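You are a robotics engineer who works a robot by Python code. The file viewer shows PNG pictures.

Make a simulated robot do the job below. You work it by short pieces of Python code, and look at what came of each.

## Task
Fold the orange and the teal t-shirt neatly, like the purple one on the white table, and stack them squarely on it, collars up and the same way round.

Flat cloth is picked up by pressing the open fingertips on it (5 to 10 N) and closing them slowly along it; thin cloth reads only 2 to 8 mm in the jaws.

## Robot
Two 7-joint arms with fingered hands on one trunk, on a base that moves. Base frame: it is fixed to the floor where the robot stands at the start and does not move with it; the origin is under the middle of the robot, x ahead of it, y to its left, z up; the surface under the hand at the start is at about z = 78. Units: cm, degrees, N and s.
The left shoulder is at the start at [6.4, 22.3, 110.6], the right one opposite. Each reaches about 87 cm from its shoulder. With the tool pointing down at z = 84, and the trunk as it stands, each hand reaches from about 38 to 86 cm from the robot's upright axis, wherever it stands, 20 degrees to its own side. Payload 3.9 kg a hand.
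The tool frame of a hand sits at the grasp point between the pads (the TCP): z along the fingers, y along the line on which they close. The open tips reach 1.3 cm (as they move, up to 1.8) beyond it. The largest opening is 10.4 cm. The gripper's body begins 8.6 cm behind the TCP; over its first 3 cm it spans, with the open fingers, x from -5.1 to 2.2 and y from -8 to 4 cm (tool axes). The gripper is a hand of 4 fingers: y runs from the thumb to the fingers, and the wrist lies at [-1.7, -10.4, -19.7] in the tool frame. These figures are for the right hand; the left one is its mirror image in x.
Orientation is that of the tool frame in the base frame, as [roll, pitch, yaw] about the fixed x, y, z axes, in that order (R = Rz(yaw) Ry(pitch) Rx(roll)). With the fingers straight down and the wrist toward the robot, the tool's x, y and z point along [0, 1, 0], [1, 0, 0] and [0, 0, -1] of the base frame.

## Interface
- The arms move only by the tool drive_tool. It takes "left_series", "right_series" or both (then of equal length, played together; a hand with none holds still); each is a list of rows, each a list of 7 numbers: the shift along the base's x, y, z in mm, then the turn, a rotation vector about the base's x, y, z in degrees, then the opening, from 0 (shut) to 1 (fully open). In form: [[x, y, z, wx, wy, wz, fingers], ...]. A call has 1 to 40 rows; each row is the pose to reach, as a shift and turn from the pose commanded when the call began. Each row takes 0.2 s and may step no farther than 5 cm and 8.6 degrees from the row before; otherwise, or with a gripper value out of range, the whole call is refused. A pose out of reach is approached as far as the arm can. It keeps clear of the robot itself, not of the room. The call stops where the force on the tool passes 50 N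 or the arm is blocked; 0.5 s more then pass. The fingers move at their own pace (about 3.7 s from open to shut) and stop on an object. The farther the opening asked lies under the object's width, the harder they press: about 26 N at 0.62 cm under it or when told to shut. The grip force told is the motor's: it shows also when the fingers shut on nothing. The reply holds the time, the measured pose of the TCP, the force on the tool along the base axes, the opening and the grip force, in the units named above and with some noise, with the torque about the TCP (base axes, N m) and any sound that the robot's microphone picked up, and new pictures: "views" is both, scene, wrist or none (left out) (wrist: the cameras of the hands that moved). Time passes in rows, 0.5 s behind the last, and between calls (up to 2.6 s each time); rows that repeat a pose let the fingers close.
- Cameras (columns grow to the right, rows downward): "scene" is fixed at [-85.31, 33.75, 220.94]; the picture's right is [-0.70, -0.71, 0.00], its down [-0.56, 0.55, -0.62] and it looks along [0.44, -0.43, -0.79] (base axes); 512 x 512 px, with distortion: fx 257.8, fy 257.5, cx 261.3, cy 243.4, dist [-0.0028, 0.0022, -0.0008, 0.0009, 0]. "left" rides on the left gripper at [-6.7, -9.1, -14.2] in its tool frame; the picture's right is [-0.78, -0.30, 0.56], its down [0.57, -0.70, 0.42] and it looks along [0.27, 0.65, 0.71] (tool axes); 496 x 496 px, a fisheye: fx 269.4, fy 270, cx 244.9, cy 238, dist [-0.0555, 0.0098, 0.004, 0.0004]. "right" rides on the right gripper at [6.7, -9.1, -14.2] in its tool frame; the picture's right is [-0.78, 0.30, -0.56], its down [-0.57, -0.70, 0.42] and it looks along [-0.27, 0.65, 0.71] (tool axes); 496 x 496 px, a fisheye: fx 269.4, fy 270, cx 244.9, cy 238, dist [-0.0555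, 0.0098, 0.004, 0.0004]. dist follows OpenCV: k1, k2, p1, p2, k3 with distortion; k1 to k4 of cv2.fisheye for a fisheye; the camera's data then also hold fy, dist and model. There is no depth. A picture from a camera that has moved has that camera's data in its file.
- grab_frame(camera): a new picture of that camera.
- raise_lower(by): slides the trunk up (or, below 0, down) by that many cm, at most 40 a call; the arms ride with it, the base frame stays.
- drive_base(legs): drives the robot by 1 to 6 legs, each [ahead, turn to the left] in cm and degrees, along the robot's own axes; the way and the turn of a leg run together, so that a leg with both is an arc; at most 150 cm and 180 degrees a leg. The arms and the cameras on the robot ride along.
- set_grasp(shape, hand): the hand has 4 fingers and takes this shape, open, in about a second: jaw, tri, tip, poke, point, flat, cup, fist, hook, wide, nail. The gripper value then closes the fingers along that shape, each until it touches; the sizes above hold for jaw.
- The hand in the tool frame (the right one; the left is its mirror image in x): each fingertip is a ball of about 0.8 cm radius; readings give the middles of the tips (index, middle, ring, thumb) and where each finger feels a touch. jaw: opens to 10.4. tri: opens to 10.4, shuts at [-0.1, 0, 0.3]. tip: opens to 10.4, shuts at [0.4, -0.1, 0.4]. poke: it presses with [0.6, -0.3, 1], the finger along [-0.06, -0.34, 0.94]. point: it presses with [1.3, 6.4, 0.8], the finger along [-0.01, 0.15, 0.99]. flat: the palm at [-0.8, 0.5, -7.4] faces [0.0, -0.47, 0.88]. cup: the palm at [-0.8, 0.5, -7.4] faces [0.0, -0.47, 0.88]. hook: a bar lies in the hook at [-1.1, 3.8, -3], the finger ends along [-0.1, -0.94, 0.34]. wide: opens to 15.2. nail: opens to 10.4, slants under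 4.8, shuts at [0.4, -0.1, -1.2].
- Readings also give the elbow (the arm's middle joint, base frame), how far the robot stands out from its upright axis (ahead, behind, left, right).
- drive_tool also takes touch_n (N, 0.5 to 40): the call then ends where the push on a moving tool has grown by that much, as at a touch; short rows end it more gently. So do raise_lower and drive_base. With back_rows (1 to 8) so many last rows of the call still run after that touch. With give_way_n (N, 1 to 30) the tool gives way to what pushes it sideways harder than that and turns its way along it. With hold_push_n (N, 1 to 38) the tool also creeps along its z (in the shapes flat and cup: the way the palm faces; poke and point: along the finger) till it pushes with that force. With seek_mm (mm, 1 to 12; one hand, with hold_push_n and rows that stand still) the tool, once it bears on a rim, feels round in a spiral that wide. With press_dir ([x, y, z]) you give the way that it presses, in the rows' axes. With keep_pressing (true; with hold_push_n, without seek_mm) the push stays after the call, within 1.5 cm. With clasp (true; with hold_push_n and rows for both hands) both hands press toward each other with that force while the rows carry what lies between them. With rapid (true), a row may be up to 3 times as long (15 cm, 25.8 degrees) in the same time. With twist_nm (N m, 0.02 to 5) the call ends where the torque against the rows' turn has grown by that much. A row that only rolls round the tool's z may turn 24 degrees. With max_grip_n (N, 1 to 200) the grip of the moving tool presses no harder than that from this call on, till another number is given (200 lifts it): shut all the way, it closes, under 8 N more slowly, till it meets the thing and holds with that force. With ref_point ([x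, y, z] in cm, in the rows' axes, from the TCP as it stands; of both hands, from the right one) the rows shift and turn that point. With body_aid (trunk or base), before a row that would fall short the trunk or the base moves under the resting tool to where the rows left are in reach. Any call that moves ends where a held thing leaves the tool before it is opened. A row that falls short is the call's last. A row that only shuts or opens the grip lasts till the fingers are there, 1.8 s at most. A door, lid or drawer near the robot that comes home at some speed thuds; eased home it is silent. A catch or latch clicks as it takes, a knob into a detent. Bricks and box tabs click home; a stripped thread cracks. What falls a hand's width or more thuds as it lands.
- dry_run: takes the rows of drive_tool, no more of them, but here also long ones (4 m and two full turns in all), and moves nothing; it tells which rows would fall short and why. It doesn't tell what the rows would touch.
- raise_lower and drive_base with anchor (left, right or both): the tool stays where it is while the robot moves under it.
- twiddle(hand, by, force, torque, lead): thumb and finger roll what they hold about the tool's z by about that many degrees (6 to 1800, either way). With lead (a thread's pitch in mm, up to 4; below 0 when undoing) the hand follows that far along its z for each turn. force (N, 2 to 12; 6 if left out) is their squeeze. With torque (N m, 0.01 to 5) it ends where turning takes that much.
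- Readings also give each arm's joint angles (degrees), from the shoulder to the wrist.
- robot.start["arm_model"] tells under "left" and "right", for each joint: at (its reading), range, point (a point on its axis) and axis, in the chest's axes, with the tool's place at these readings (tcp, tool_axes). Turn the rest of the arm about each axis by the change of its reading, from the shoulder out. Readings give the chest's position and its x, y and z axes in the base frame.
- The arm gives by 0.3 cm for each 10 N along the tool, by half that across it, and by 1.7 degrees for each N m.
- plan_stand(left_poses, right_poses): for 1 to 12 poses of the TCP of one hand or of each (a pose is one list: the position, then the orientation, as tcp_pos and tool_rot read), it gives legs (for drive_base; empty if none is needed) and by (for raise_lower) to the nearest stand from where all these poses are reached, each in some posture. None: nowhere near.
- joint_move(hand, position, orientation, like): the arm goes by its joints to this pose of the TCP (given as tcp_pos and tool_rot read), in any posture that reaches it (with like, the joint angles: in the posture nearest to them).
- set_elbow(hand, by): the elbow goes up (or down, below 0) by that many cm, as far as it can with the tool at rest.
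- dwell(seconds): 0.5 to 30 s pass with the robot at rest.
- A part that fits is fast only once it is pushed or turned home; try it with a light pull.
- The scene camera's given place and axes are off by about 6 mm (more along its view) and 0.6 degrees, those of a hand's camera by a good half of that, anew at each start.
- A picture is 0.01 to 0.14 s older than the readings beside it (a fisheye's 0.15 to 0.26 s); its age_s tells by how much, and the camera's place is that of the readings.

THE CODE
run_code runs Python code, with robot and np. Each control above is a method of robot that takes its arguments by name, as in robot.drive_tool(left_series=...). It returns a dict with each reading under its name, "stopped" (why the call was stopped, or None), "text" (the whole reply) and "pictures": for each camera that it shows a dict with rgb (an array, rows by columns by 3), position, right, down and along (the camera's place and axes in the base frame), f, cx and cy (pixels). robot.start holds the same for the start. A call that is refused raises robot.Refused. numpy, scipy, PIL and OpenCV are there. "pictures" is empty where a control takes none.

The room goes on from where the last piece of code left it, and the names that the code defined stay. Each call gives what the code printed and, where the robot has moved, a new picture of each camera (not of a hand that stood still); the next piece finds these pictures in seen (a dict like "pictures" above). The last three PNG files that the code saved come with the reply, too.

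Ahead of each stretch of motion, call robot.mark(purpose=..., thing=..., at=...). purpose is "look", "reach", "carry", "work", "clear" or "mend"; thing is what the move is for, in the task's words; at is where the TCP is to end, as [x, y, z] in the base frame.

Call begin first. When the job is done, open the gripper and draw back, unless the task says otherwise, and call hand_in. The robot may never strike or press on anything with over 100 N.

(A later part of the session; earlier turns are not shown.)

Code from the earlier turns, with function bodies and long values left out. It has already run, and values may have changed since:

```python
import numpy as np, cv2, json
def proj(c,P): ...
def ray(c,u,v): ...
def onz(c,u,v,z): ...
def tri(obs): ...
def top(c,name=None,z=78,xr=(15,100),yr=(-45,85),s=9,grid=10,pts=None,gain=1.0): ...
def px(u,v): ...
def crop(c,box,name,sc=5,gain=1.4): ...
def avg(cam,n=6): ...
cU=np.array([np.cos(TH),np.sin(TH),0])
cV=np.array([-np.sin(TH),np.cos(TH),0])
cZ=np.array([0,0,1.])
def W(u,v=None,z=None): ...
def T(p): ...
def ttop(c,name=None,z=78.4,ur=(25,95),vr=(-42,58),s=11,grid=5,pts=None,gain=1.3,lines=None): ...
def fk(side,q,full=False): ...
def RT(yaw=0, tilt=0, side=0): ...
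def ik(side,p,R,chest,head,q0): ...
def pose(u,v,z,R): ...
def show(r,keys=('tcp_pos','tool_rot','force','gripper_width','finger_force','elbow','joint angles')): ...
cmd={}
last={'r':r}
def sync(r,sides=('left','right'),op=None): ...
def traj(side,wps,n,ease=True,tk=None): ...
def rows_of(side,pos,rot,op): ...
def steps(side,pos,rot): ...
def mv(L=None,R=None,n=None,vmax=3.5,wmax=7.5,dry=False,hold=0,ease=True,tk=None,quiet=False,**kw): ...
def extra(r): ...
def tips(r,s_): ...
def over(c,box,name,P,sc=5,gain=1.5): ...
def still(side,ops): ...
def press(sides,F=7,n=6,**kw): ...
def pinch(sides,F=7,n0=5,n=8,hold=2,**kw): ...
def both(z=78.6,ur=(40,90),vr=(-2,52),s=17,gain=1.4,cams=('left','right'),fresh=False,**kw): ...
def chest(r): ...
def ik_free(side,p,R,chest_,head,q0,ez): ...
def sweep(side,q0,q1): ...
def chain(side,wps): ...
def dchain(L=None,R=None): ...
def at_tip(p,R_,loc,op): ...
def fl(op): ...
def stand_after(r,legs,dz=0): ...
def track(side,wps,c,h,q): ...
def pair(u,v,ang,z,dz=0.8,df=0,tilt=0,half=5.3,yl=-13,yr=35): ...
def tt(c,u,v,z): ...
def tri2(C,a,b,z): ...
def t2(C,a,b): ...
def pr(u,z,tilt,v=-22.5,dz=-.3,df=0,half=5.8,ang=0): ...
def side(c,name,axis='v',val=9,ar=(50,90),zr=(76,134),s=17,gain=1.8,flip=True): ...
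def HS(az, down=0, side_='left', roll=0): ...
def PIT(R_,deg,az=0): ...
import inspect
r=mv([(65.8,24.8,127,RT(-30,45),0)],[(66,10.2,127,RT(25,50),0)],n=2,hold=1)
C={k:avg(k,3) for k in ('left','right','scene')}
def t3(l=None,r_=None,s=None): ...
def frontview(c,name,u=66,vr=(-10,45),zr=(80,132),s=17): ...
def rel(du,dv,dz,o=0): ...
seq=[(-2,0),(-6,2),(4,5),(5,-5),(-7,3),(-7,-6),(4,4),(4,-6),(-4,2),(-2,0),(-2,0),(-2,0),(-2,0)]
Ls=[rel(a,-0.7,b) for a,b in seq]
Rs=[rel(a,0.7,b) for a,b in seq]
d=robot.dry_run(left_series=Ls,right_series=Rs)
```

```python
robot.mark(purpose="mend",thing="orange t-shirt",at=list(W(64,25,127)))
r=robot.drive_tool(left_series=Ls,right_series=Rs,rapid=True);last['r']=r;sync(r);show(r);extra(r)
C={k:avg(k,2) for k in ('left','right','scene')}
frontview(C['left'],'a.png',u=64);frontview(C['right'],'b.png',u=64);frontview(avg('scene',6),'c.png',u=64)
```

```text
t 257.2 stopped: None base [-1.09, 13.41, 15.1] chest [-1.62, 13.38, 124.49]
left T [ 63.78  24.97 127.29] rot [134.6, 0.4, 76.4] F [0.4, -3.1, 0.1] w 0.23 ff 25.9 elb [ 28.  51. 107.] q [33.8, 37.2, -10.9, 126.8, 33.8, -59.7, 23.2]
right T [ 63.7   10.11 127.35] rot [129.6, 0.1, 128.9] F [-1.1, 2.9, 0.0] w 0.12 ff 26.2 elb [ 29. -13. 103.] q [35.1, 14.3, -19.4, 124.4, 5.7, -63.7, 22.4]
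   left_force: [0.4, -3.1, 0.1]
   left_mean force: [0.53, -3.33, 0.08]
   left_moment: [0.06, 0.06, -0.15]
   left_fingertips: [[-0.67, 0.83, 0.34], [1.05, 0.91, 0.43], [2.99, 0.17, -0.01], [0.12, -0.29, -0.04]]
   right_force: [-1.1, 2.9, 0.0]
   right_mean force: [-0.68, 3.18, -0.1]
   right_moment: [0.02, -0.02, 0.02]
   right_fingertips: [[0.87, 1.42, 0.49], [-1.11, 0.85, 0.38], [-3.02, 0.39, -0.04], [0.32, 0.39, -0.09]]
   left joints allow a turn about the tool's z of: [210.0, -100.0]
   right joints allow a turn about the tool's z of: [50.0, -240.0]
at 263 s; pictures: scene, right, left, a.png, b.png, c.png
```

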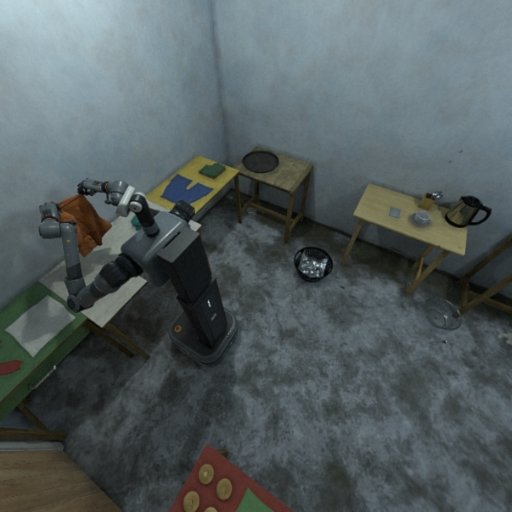

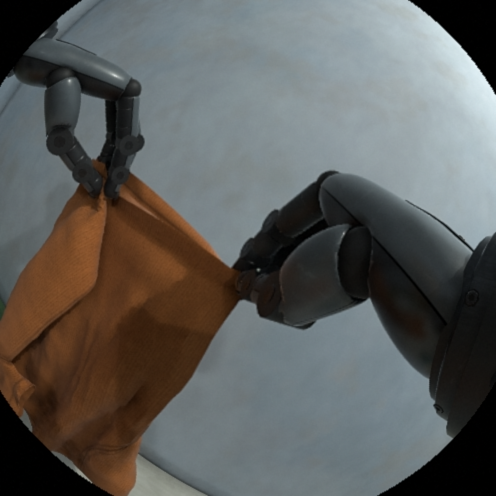

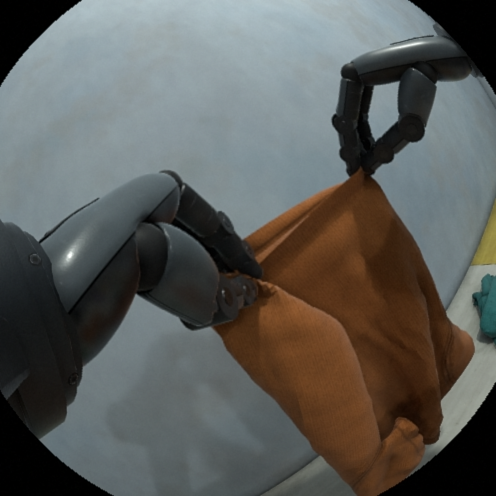

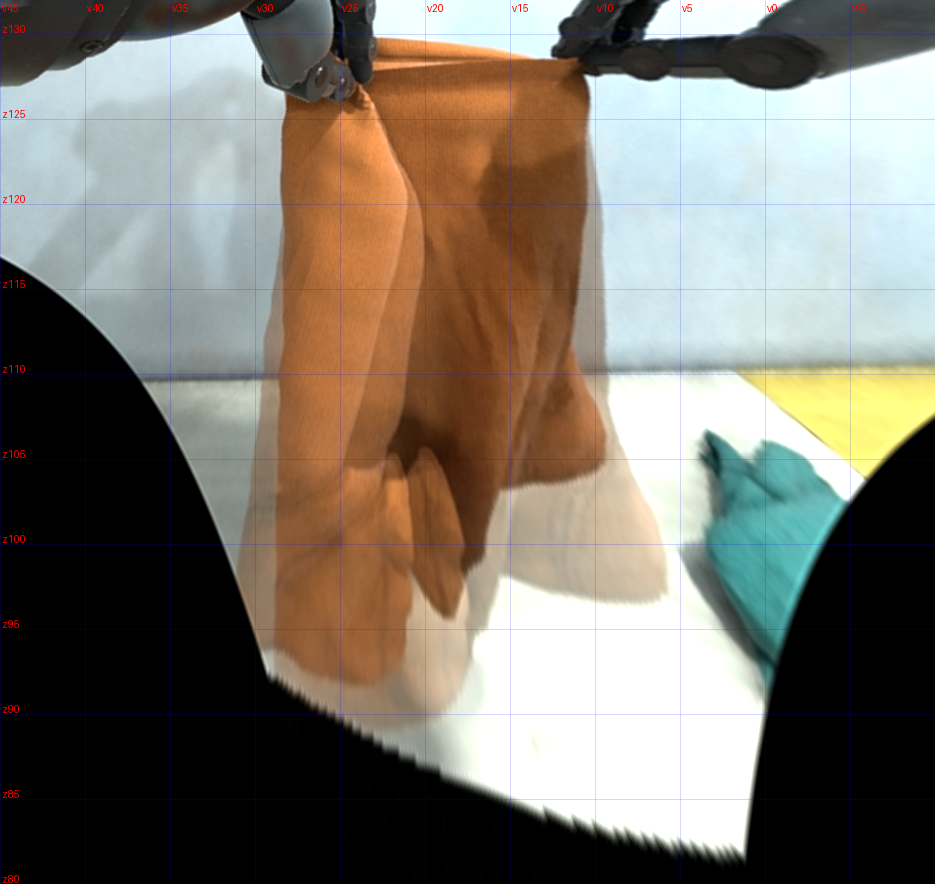

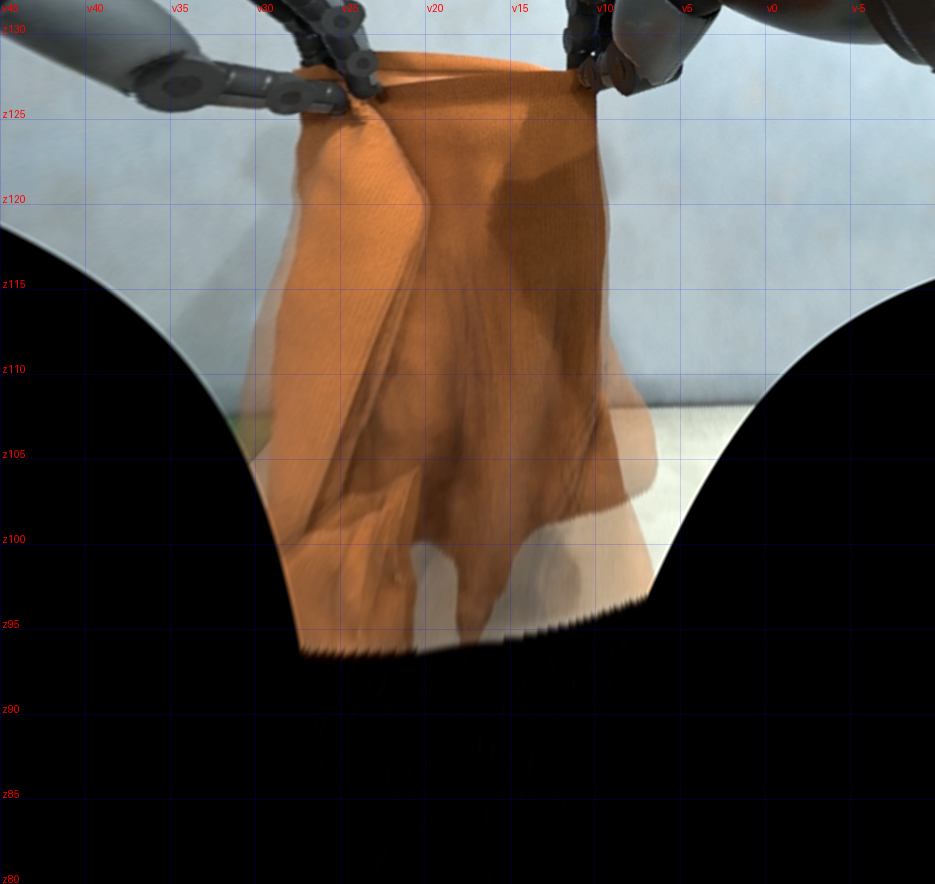

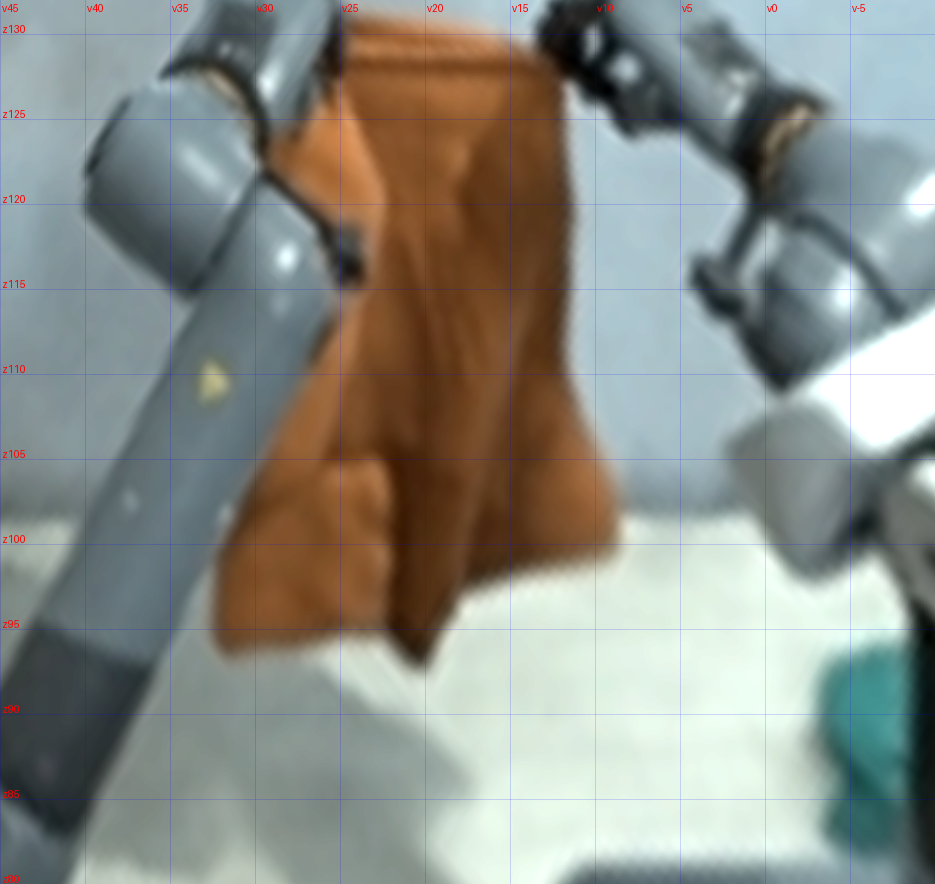

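```python
print(robot.dwell.__doc__ if hasattr(robot.dwell,'__doc__') else '')
vL,vR=20.5,5.8
Lw=[(46,vL,121,RT(-30,30),0),(44,vL,104,RT(-28,15),0),(54,vL,96,RT(-25,5),0),(64,vL,92,RT(-25,-5),0),(66,vL,87.5,RT(-25,-15),0)]
Rw=[(46,vR,121,RT(25,30),0),(44,vR,104,RT(25,15),0),(54,vR,96,RT(25,5),0),(64,vR,92,RT(25,-5),0),(66,vR,87.5,RT(25,-15),0)]
dchain(Lw,Rw)
print(last['r']['text'])
```

```text
None
["left hand would fall short: row 1, 2, 3 (row 1: the arm would meet the robot's body; short by 6.4 cm and 5.0 degrees; another posture of the arm reaches the last pose; with body_aid the robot looks for a place from which the rows are in reach)", "right hand would fall short: row 1, 2, 3 (row 1: the arm would meet the robot's body; short by 6.0 cm and 6.0 degrees; another posture of the arm reaches the last pose; with body_aid the robot looks for a place from which the rows are in reach)"]
t: 257.2
left_tcp_pos: [55.22, 40.53, 127.29]
left_tool_rot: [134.6, 0.4, 76.4]
left_force: [0.4, -3.1, 0.1]
left_mean force: [0.53, -3.33, 0.08]
left_moment: [0.06, 0.06, -0.15]
left_gripper_width: 0.23
left_finger_force: 25.9
left_shape: jaw
left_fingertips: [[-0.67, 0.83, 0.34], [1.05, 0.91, 0.43], [2.99, 0.17, -0.01], [0.12, -0.29, -0.04]]
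left_joint angles: [33.8, 37.2, -10.9, 126.8, 33.8, -59.7, 23.2]
left_elbow: [13.6, 56.3, 107.39]
right_tcp_pos: [58.96, 26.15, 127.35]
right_tool_rot: [129.6, 0.1, 128.9]
right_force: [-1.1, 2.9, 0.0]
right_mean force: [-0.68, 3.18, -0.1]
right_moment: [0.02, -0.02, 0.02]
right_gripper_width: 0.12
right_finger_force: 26.2
right_shape: jaw
right_fingertips: [[0.87, 1.42, 0.49], [-1.11, 0.85, 0.38], [-3.02, 0.39, -0.04], [0.32, 0.39, -0.09]]
right_joint angles: [35.1, 14.3, -19.4, 124.4, 5.7, -63.7, 22.4]
right_elbow: [31.6, -4.91, 103.19]
left joints allow a turn about the tool's z of: [210.0, -100.0]
right joints allow a turn about the tool's z of: [50.0, -240.0]
trunk travel left (down, up): [-69.8, 24.2]
robot x, y, heading: [-1.09, 13.41, 15.1]
stands out: [65.0, 24.0, 45.0, 33.0]
chest position: [-1.62, 13.38, 124.49]
chest axes: [[0.9646, 0.2637, 0.002], [-0.2637, 0.9646, -0.0001], [-0.0019, -0.0004, 1.0]]
at 263 s; pictures: scene
```

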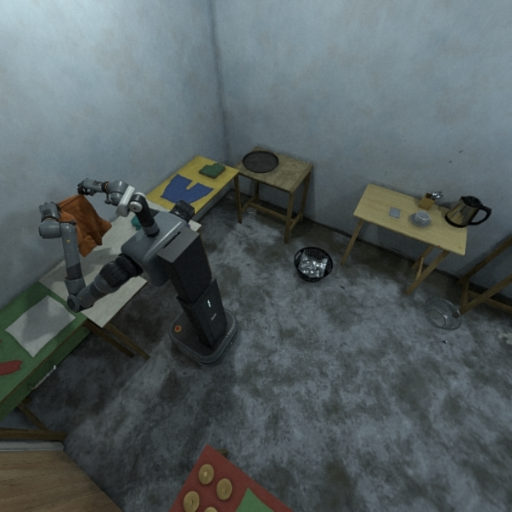

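```python
for u0 in (50,54):
  for vc in (13.2,):
    vL,vR=vc+7.3,vc-7.3
    Lw=[(u0+3,vL,120,RT(-30,35),0),(u0,vL,110,RT(-28,25),0),(u0,vL,102,RT(-28,15),0),(u0+6,vL,96,RT(-25,5),0),(64,vL,92,RT(-25,-5),0),(66,vL,87.5,RT(-25,-15),0)]
    Rw=[(u0+3,vR,120,RT(25,35),0),(u0,vR,110,RT(25,25),0),(u0,vR,102,RT(25,15),0),(u0+6,vR,96,RT(25,5),0),(64,vR,92,RT(25,-5),0),(66,vR,87.5,RT(25,-15),0)]
    print(u0);dchain(Lw,Rw)
c=avg('scene',4);crop(c,(100,230,360,490),'c.png',sc=3.6,gain=1.8)
```

```text
50
['every row is in reach']
54
['every row is in reach']
at 263 s; pictures: scene, c.png
```

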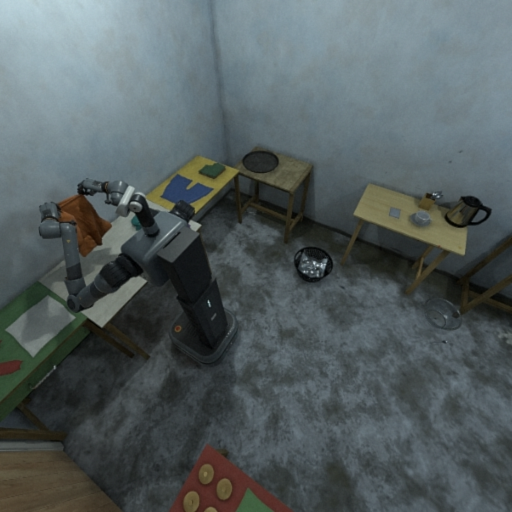

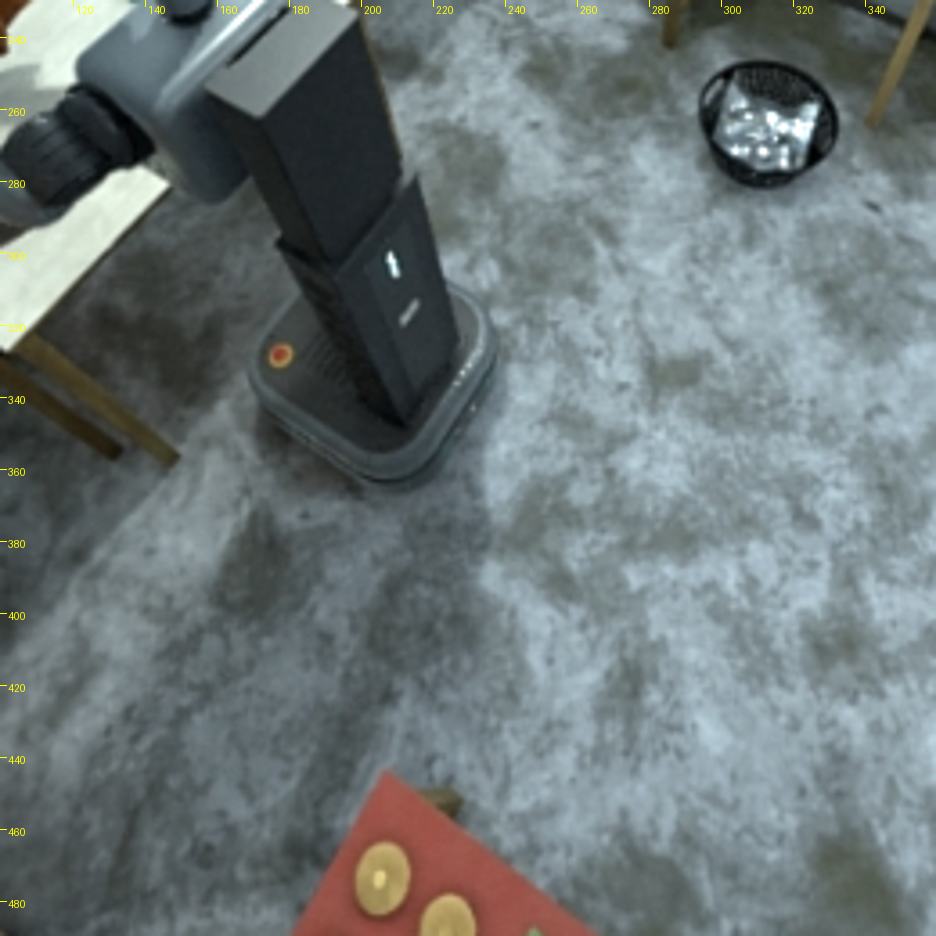

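```python
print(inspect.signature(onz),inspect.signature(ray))
for z in (60,75,90): print(z,np.round(T(onz(c,207,444,z)),1))
print('leg foot',np.round(T(onz(c,227,452,0)),1))
```

```text
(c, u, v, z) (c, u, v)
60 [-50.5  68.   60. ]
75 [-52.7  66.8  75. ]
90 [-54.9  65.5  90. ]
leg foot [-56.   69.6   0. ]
at 263 s; pictures: none, as the robot has not moved
```

```python
robot.mark(purpose="mend",thing="orange t-shirt",at=list(W(37,20.5,86)))
r=robot.drive_base(legs=[[-27,0]]);last['r']=r;sync(r);show(r)
b=T(np.array(list(r['robot x, y, heading'][:2])+[0]));print(b)
vL,vR=20.5,5.9
Lw=[(26.5,vL,120,RT(-30,35),0),(23.5,vL,110,RT(-28,25),0),(23.5,vL,102,RT(-28,15),0)]
Rw=[(26.5,vR,120,RT(25,35),0),(23.5,vR,110,RT(25,25),0),(23.5,vR,102,RT(25,15),0)]
d=mv(Lw,Rw,dry=True,vmax=3)
if 'every row' in d['text']:
    r=mv(Lw,Rw,vmax=3)
    r=robot.raise_lower(by=-7);last['r']=r;sync(r);show(r)
    C={k:avg(k,2) for k in ('left','right','scene')}
    frontview(C['left'],'a.png',u=24,zr=(55,105));frontview(C['right'],'b.png',u=24,zr=(55,105))
```

```text
t 264.5 stopped: None base [-27.45, 5.88, 15.5] chest [-27.83, 6.2, 124.49]
left T [ 36.58  24.87 127.4 ] rot [134.5, 0.3, 76.6] F [-0.2, -3.6, 0.2] w 0.23 ff 26.2 elb [  1.  51. 107.] q [33.8, 37.2, -10.9, 126.8, 33.7, -59.7, 23.3]
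right T [ 36.54   9.97 127.48] rot [129.5, 0.1, 128.9] F [-1.1, 3.0, 0.5] w 0.12 ff 26.1 elb [  2. -13. 103.] q [35.1, 14.3, -19.4, 124.4, 5.6, -63.7, 22.4]
[-25.01508255  12.74058652   0.        ]
rows 15 [[2.8, 2.6], [2.8, 3.5]] every row is in reach
left fingertips at the last pose, as now bent (base frame): [[18.6, 25.1, 101.6], [19.1, 26.8, 101.6], [18.7, 28.8, 101.8], [17.6, 26.1, 101.7]]
right fingertips at the last pose, as now bent (base frame): [[22.2, 13.4, 101.6], [23.0, 11.6, 101.6], [23.8, 9.8, 101.8], [21.7, 12.3, 101.9]]
left resync, off by 0.6
t 268.9 stopped: None base [-27.41, 5.89, 15.5] chest [-27.33, 6.31, 124.49]
left T [ 24.01  20.43 101.69] rot [165.4, 0.1, 77.0] F [0.1, -2.8, -0.4] w 0.23 ff 25.7 elb [-13.  41.  96.] q [4.2, 12.7, -26.9, 136.4, 8.7, -81.9, 8.9]
right T [ 23.94   5.96 101.68] rot [165.4, 0.0, 129.8] F [-0.6, 2.3, 0.2] w 0.14 ff 25.9 elb [-13. -14.  96.] q [3.4, 13.3, -28.1, 137.0, 4.6, -82.0, 12.6]
t 270.6 stopped: None base [-27.41, 5.89, 15.5] chest [-27.41, 6.3, 117.5]
left T [23.94 20.39 94.83] rot [165.3, 0.1, 77.0] F [0.4, -2.2, -0.1] w 0.23 ff 26.1 elb [-13.  41.  89.] q [4.3, 12.8, -26.9, 136.5, 8.7, -82.0, 9.1]
right T [23.96  5.91 94.81] rot [165.3, 0.0, 129.8] F [-0.6, 2.4, 0.1] w 0.14 ff 25.9 elb [-13. -14.  89.] q [3.6, 13.3, -28.0, 137.0, 4.7, -82.1, 12.6]
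at 271 s; pictures: scene, right, left, a.png, b.png
```

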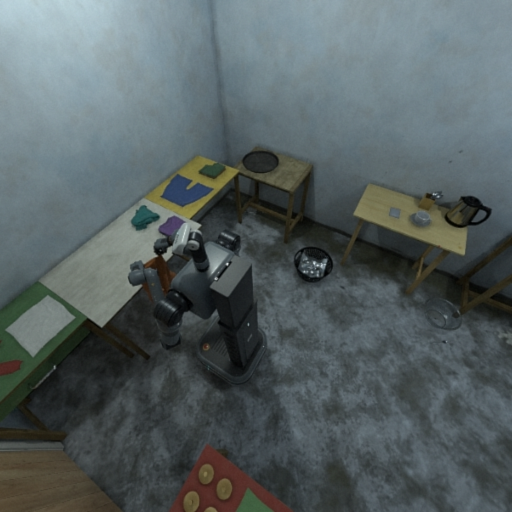

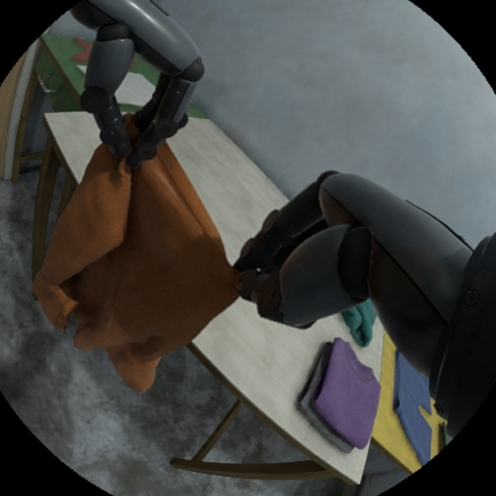

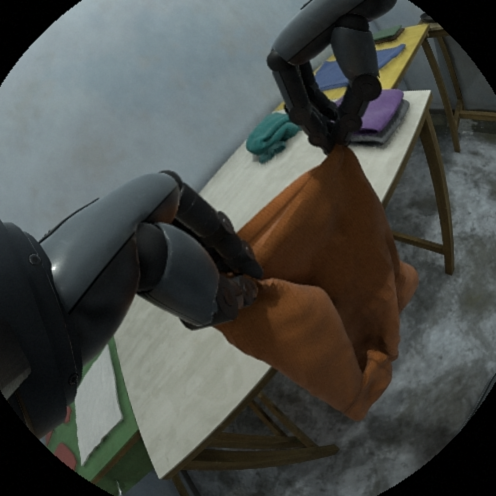

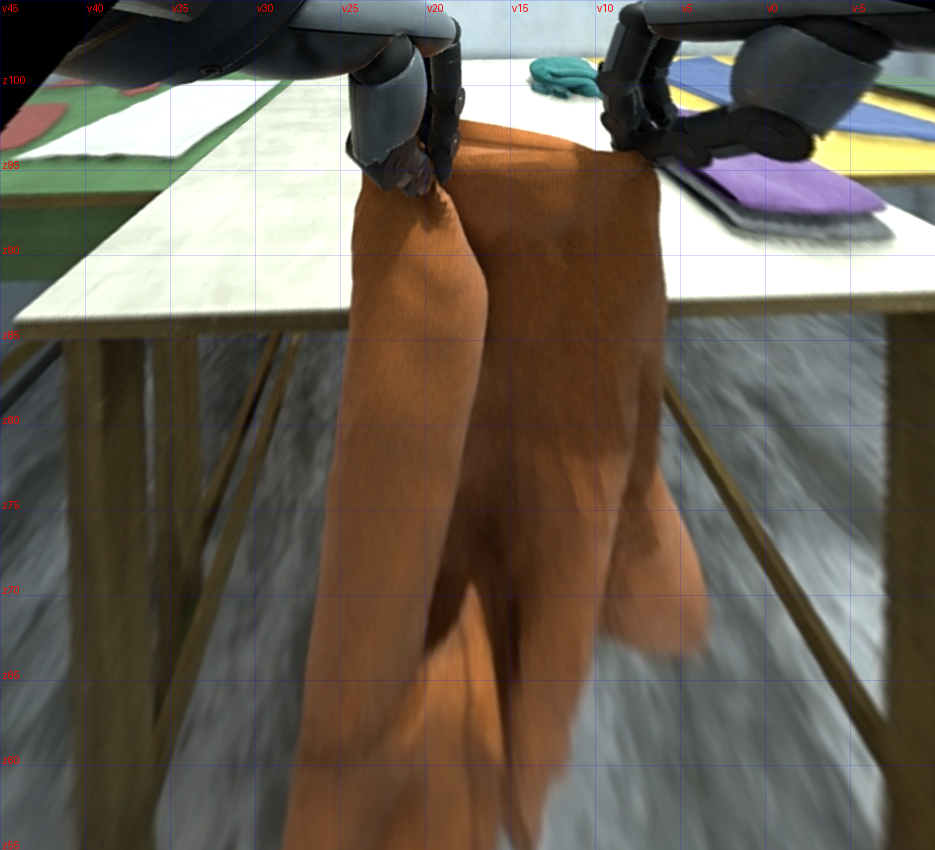

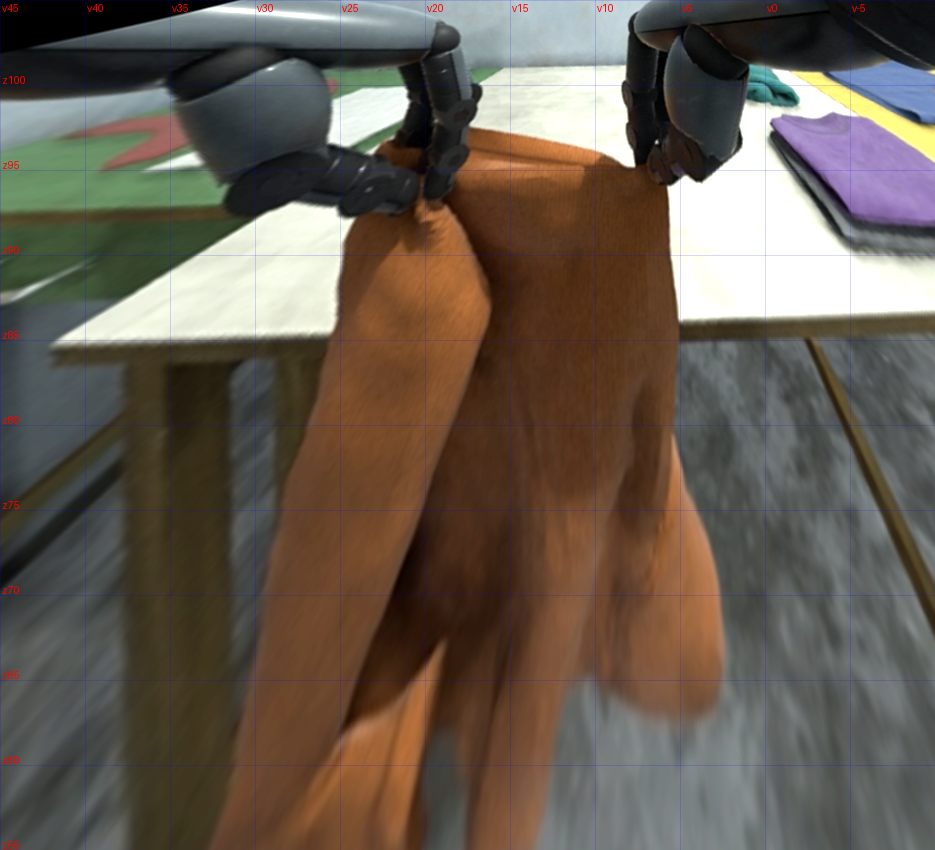

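```python
robot.mark(purpose="mend",thing="orange t-shirt",at=list(W(76,20.5,83)))
Lw=[(29.5,vL,87.5,RT(-25,5),0),(37,vL,83.5,RT(-25,-5),0)]
Rw=[(29.5,vR,87.5,RT(25,5),0),(37,vR,83.5,RT(25,-5),0)]
d=mv(Lw,Rw,dry=True,vmax=2.5)
if 'every row' in d['text']:
    r=mv(Lw,Rw,vmax=2.5)
    r=robot.drive_base(legs=[[39,-0.6]]);last['r']=r;sync(r);show(r)
    C=both(z=79,ur=(28,88),vr=(-12,48),s=16)
```

```text
rows 9 [[2.4, 2.8], [2.4, 2.8]] every row is in reach
left fingertips at the last pose, as now bent (base frame): [[31.1, 28.6, 83.0], [31.5, 30.3, 83.0], [31.1, 32.3, 83.4], [30.2, 29.6, 83.5]]
right fingertips at the last pose, as now bent (base frame): [[34.7, 16.7, 82.8], [35.6, 14.9, 83.0], [36.4, 13.1, 83.4], [34.3, 15.7, 83.5]]
t 273.6 stopped: None base [-27.42, 5.88, 15.5] chest [-27.37, 6.32, 117.54]
left T [37.03 20.51 83.4 ] rot [-174.9, 0.1, 79.6] F [-0.1, -3.2, 0.3] w 0.23 ff 26.4 elb [-1. 39. 94.] q [28.9, 12.3, -25.7, 92.1, 19.7, -79.1, 10.2]
right T [37.01  5.98 83.5 ] rot [-175.3, -0.3, 130.2] F [-0.7, 3.4, 0.2] w 0.14 ff 25.6 elb [ -1. -13.  94.] q [28.1, 13.5, -25.7, 93.5, 20.0, -78.9, 11.3]
t 276.7 stopped: None base [11.53, 17.28, 15.3] chest [11.32, 16.92, 117.55]
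left T [77.12 20.84 83.37] rot [-174.9, 0.1, 79.5] F [0.4, -3.1, 0.1] w 0.23 ff 25.9 elb [39. 39. 94.] q [28.9, 12.3, -25.7, 92.2, 19.6, -79.1, 10.2]
right T [77.08  6.32 83.38] rot [-175.1, -0.3, 130.2] F [-0.4, 3.0, 0.0] w 0.14 ff 26.0 elb [ 39. -13.  94.] q [28.2, 13.5, -25.7, 93.3, 20.0, -79.0, 11.3]
at 277 s; pictures: scene, right, left, a.png, b.png
```

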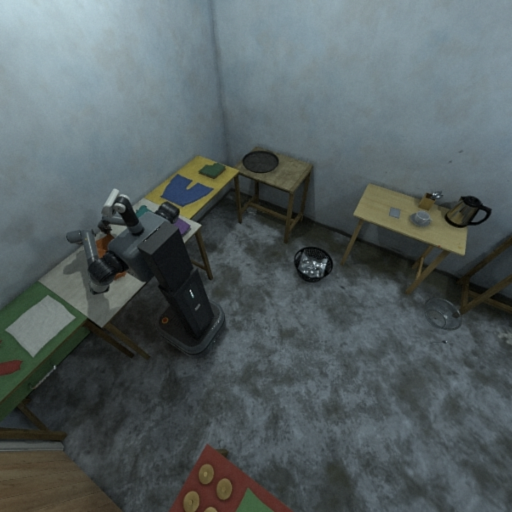

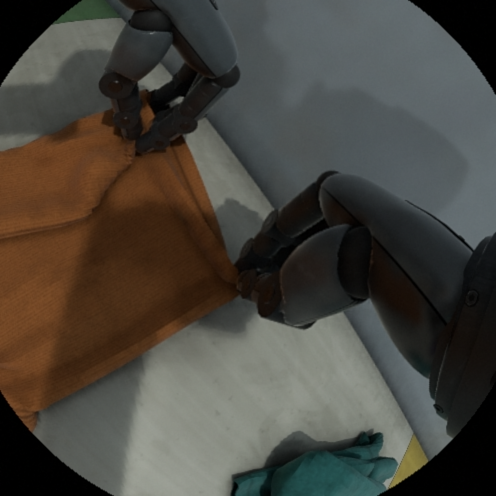

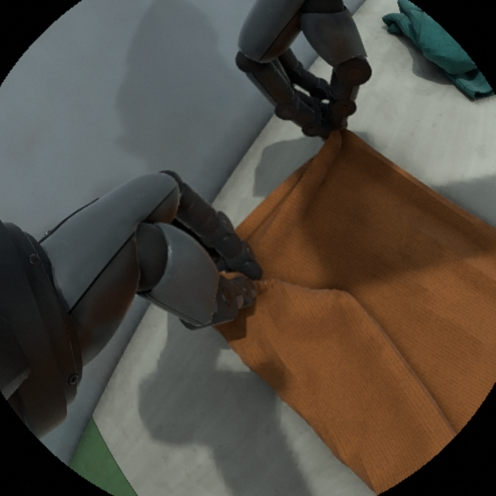

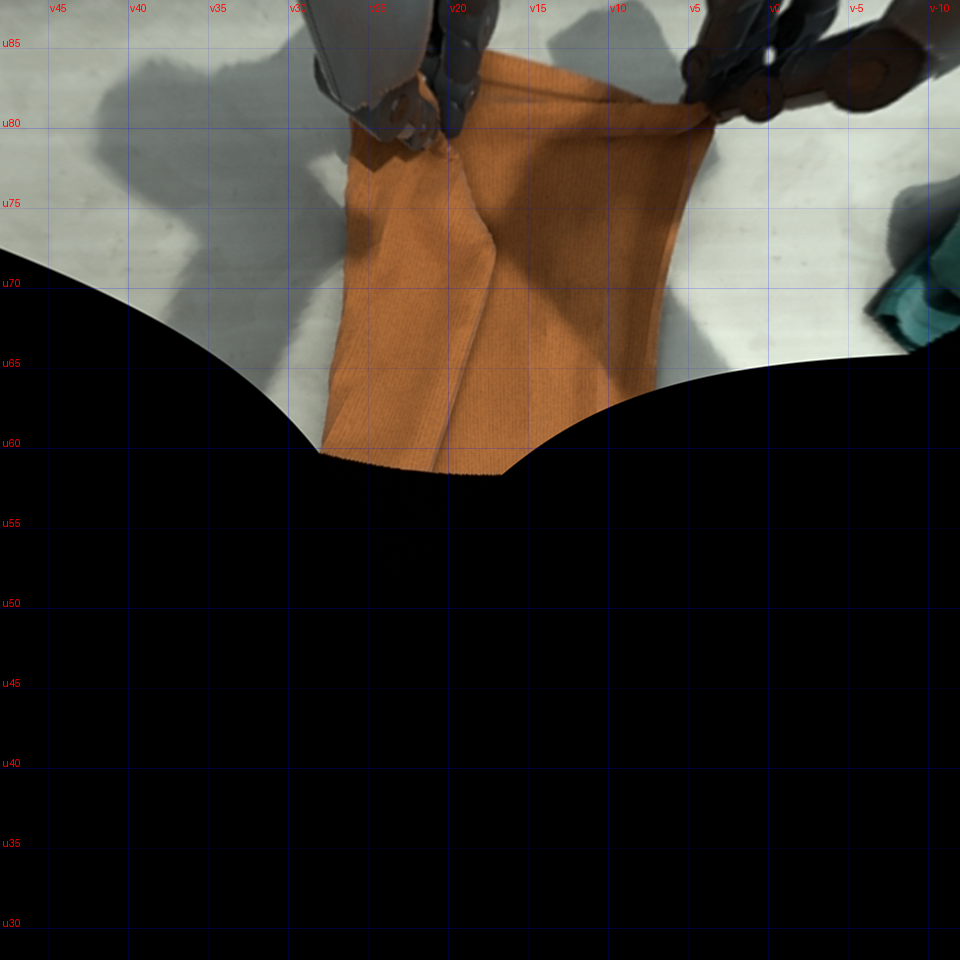

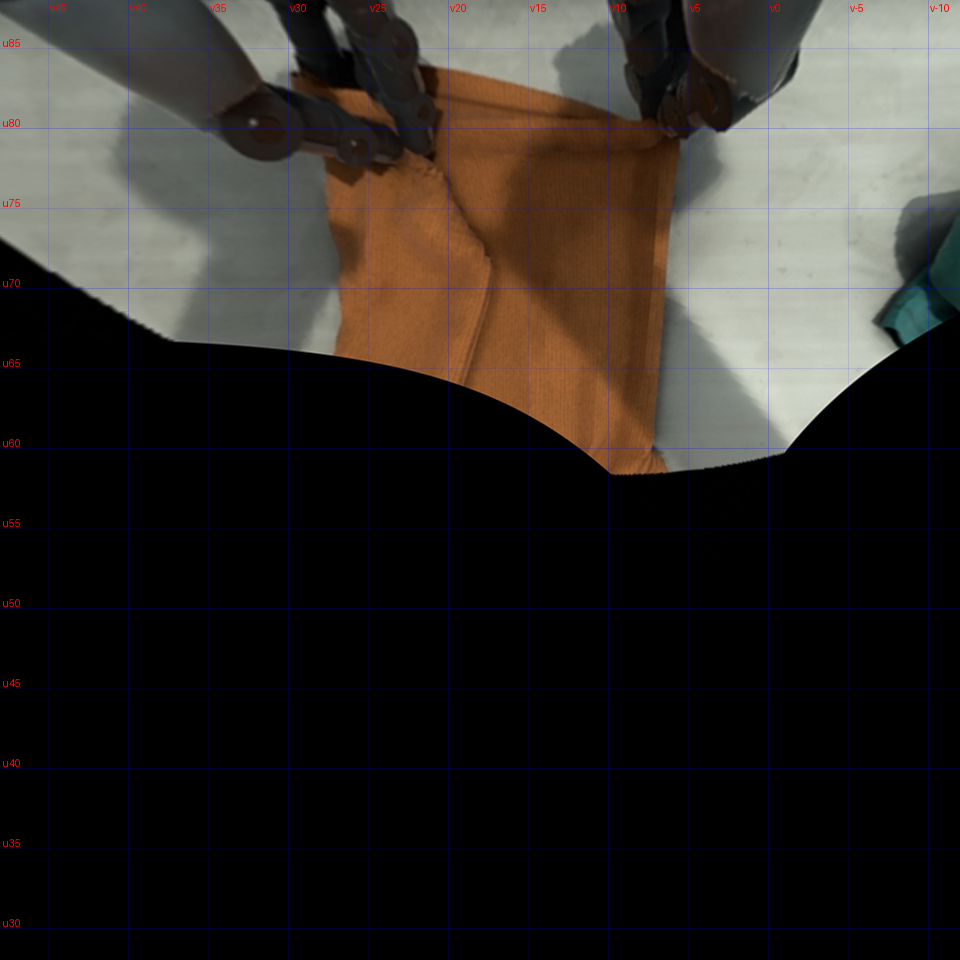

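```python
robot.mark(purpose="clear",thing="orange t-shirt",at=list(W(57,28,98)))
r=mv([(78,20.8,80.7,RT(-25,-12),0)],[(78,6.3,80.1,RT(25,-12),0)],n=4)
r=mv([(78,20.8,80.7,RT(-25,-12),3.2)],[(78,6.3,80.1,RT(25,-12),3.2)],n=5,hold=1,quiet=True)
Lw=[(78,21.5,87,RT(-25,-12),3.2),(68,27,97,RT(-25,-15),3.2),(58,29,98,RT(-25,-15),3.2)]
Rw=[(78,5.5,86.5,RT(25,-12),3.2),(68,2,97,RT(25,-15),3.2),(58,0,98,RT(25,-15),3.2)]
d=mv(Lw,Rw,dry=True)
if 'every row' in d['text']:
    r=mv(Lw,Rw)
    C=both(z=79,ur=(28,88),vr=(-12,48),s=16)
```

```text
t 278.0 stopped: None base [11.54, 17.28, 15.3] chest [11.21, 16.9, 117.53]
left T [77.93 20.73 80.77] rot [-168.1, 0.2, 79.7] F [0.2, -2.7, -0.1] w 0.23 ff 25.5 elb [42. 39. 96.] q [35.0, 13.4, -29.4, 82.1, 24.7, -79.5, 12.0]
right T [77.96  6.37 80.24] rot [-167.9, 0.0, 129.5] F [-0.4, 2.6, 1.8] w 0.14 ff 25.9 elb [ 42. -11.  95.] q [33.5, 11.8, -27.1, 81.9, 21.9, -80.0, 11.1]
rows 21 [[3.5, 0.5], [3.4, 0.5]] every row is in reach
left fingertips at the last pose, as now bent (base frame): [[50.5, 41.6, 97.1], [50.9, 43.6, 97.1], [51.3, 45.7, 97.5], [46.1, 43.3, 98.4]]
right fingertips at the last pose, as now bent (base frame): [[57.0, 16.9, 97.1], [58.4, 15.4, 97.0], [59.8, 13.9, 97.4], [54.1, 13.3, 98.4]]
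t 285.3 stopped: None base [11.54, 17.28, 15.3] chest [11.22, 16.92, 117.52]
left T [57.92 29.   98.06] rot [-165.2, 0.0, 79.8] F [0.0, -0.1, -0.1] w 3.22 ff 0.0 elb [ 36.  57. 102.] q [24.9, 51.7, -21.6, 141.9, 57.2, -102.9, 38.4]
right T [5.789e+01 1.000e-02 9.802e+01] rot [-165.2, -0.1, 129.9] F [0.0, 0.1, 0.2] w 3.04 ff 0.1 elb [ 37. -27. 100.] q [24.7, 43.9, -22.4, 141.7, 51.4, -108.6, 38.3]
at 285 s; pictures: scene, right, left, a.png, b.png
```

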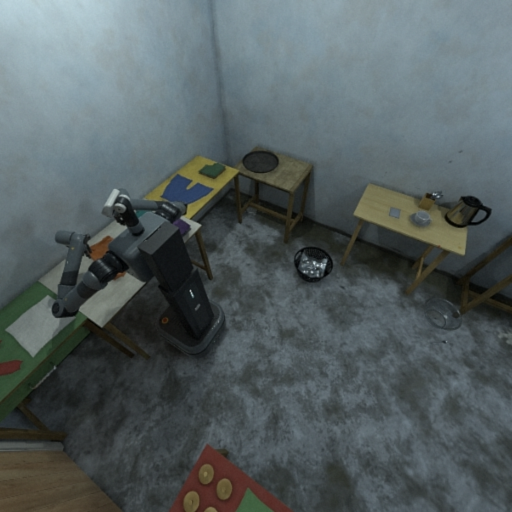

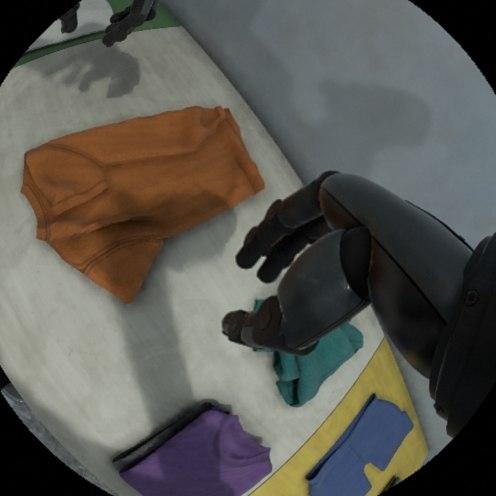

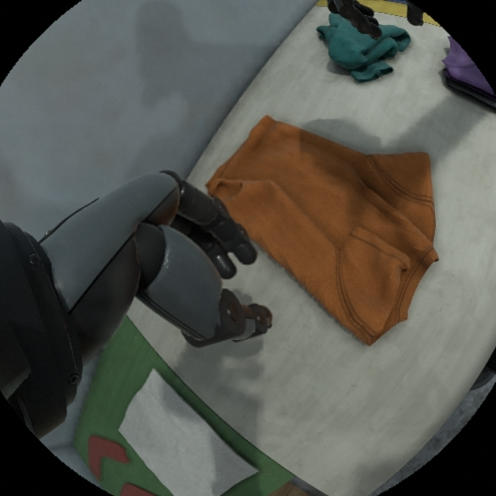

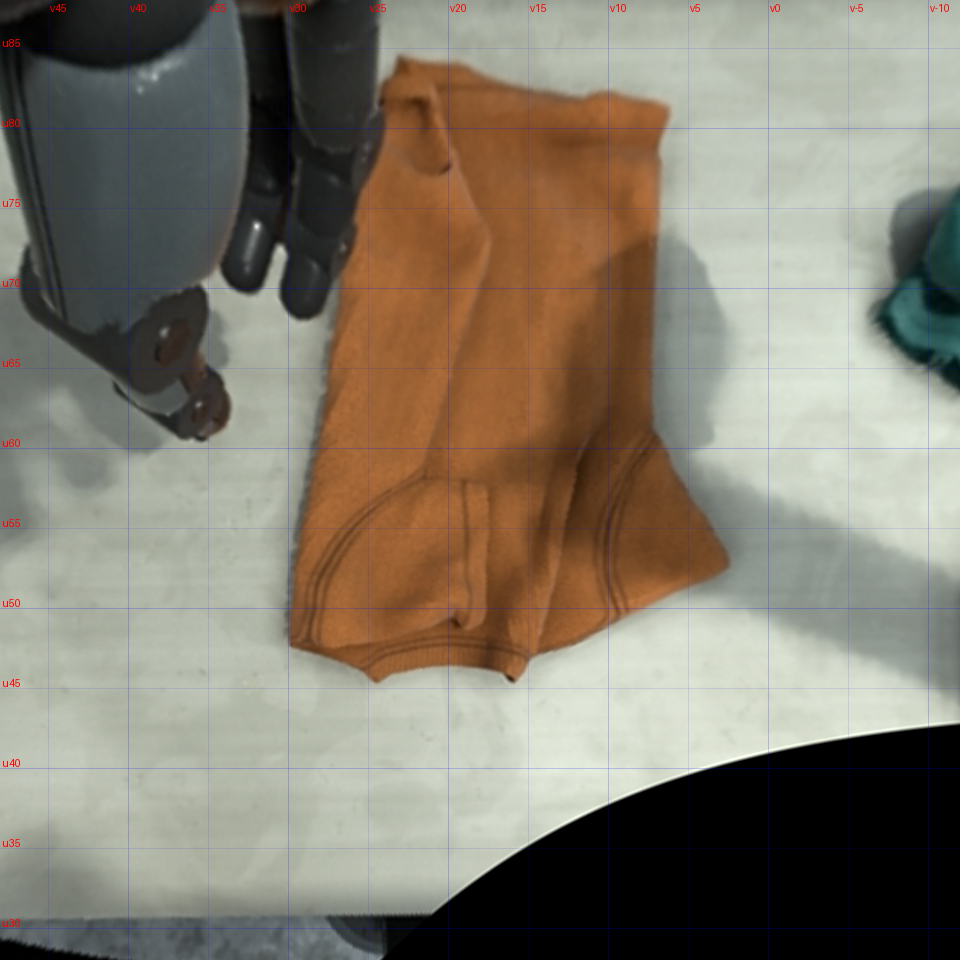

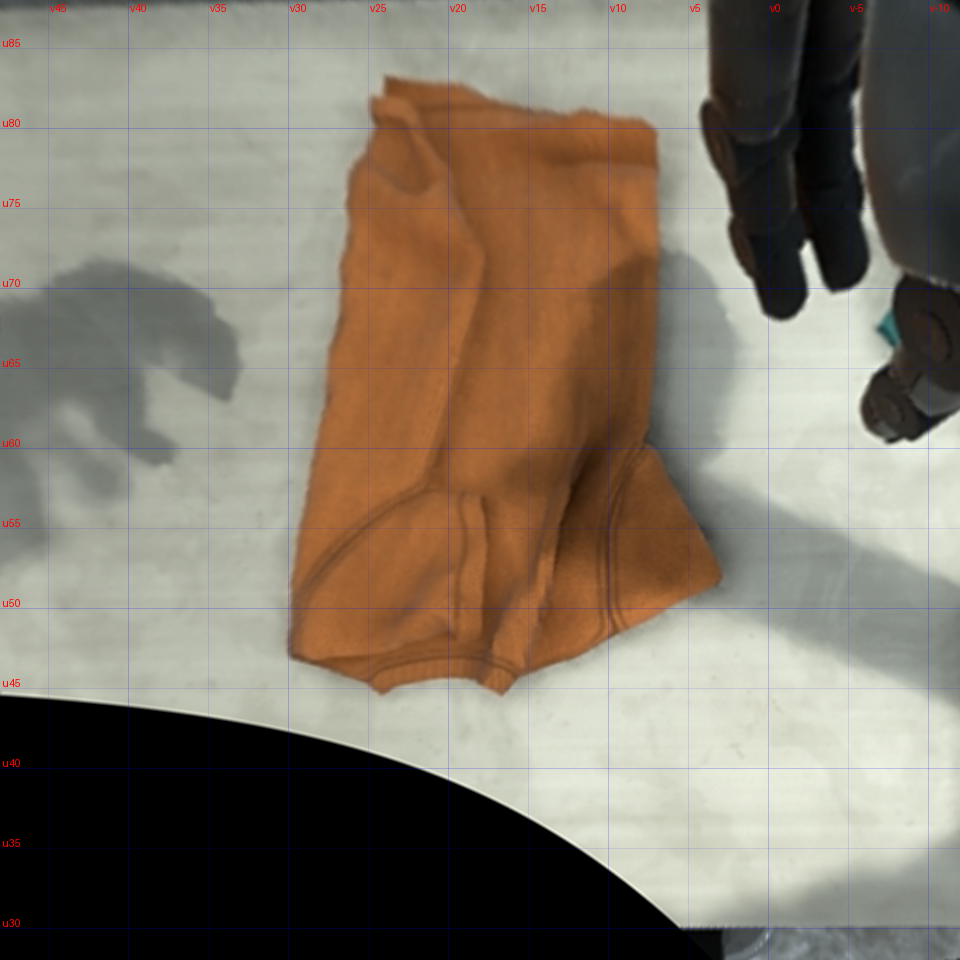

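```python
C={k:avg(k,8) for k in ('left','right')}
crop(C['right'],(130,85,290,245),'a.png',sc=6,gain=1.9)
crop(C['left'],(190,100,330,240),'b.png',sc=7,gain=1.9)
crop(C['left'],(310,130,460,360),'c.png',sc=4.4,gain=1.9)
```

```text
at 285 s; pictures: a.png, b.png, c.png
```

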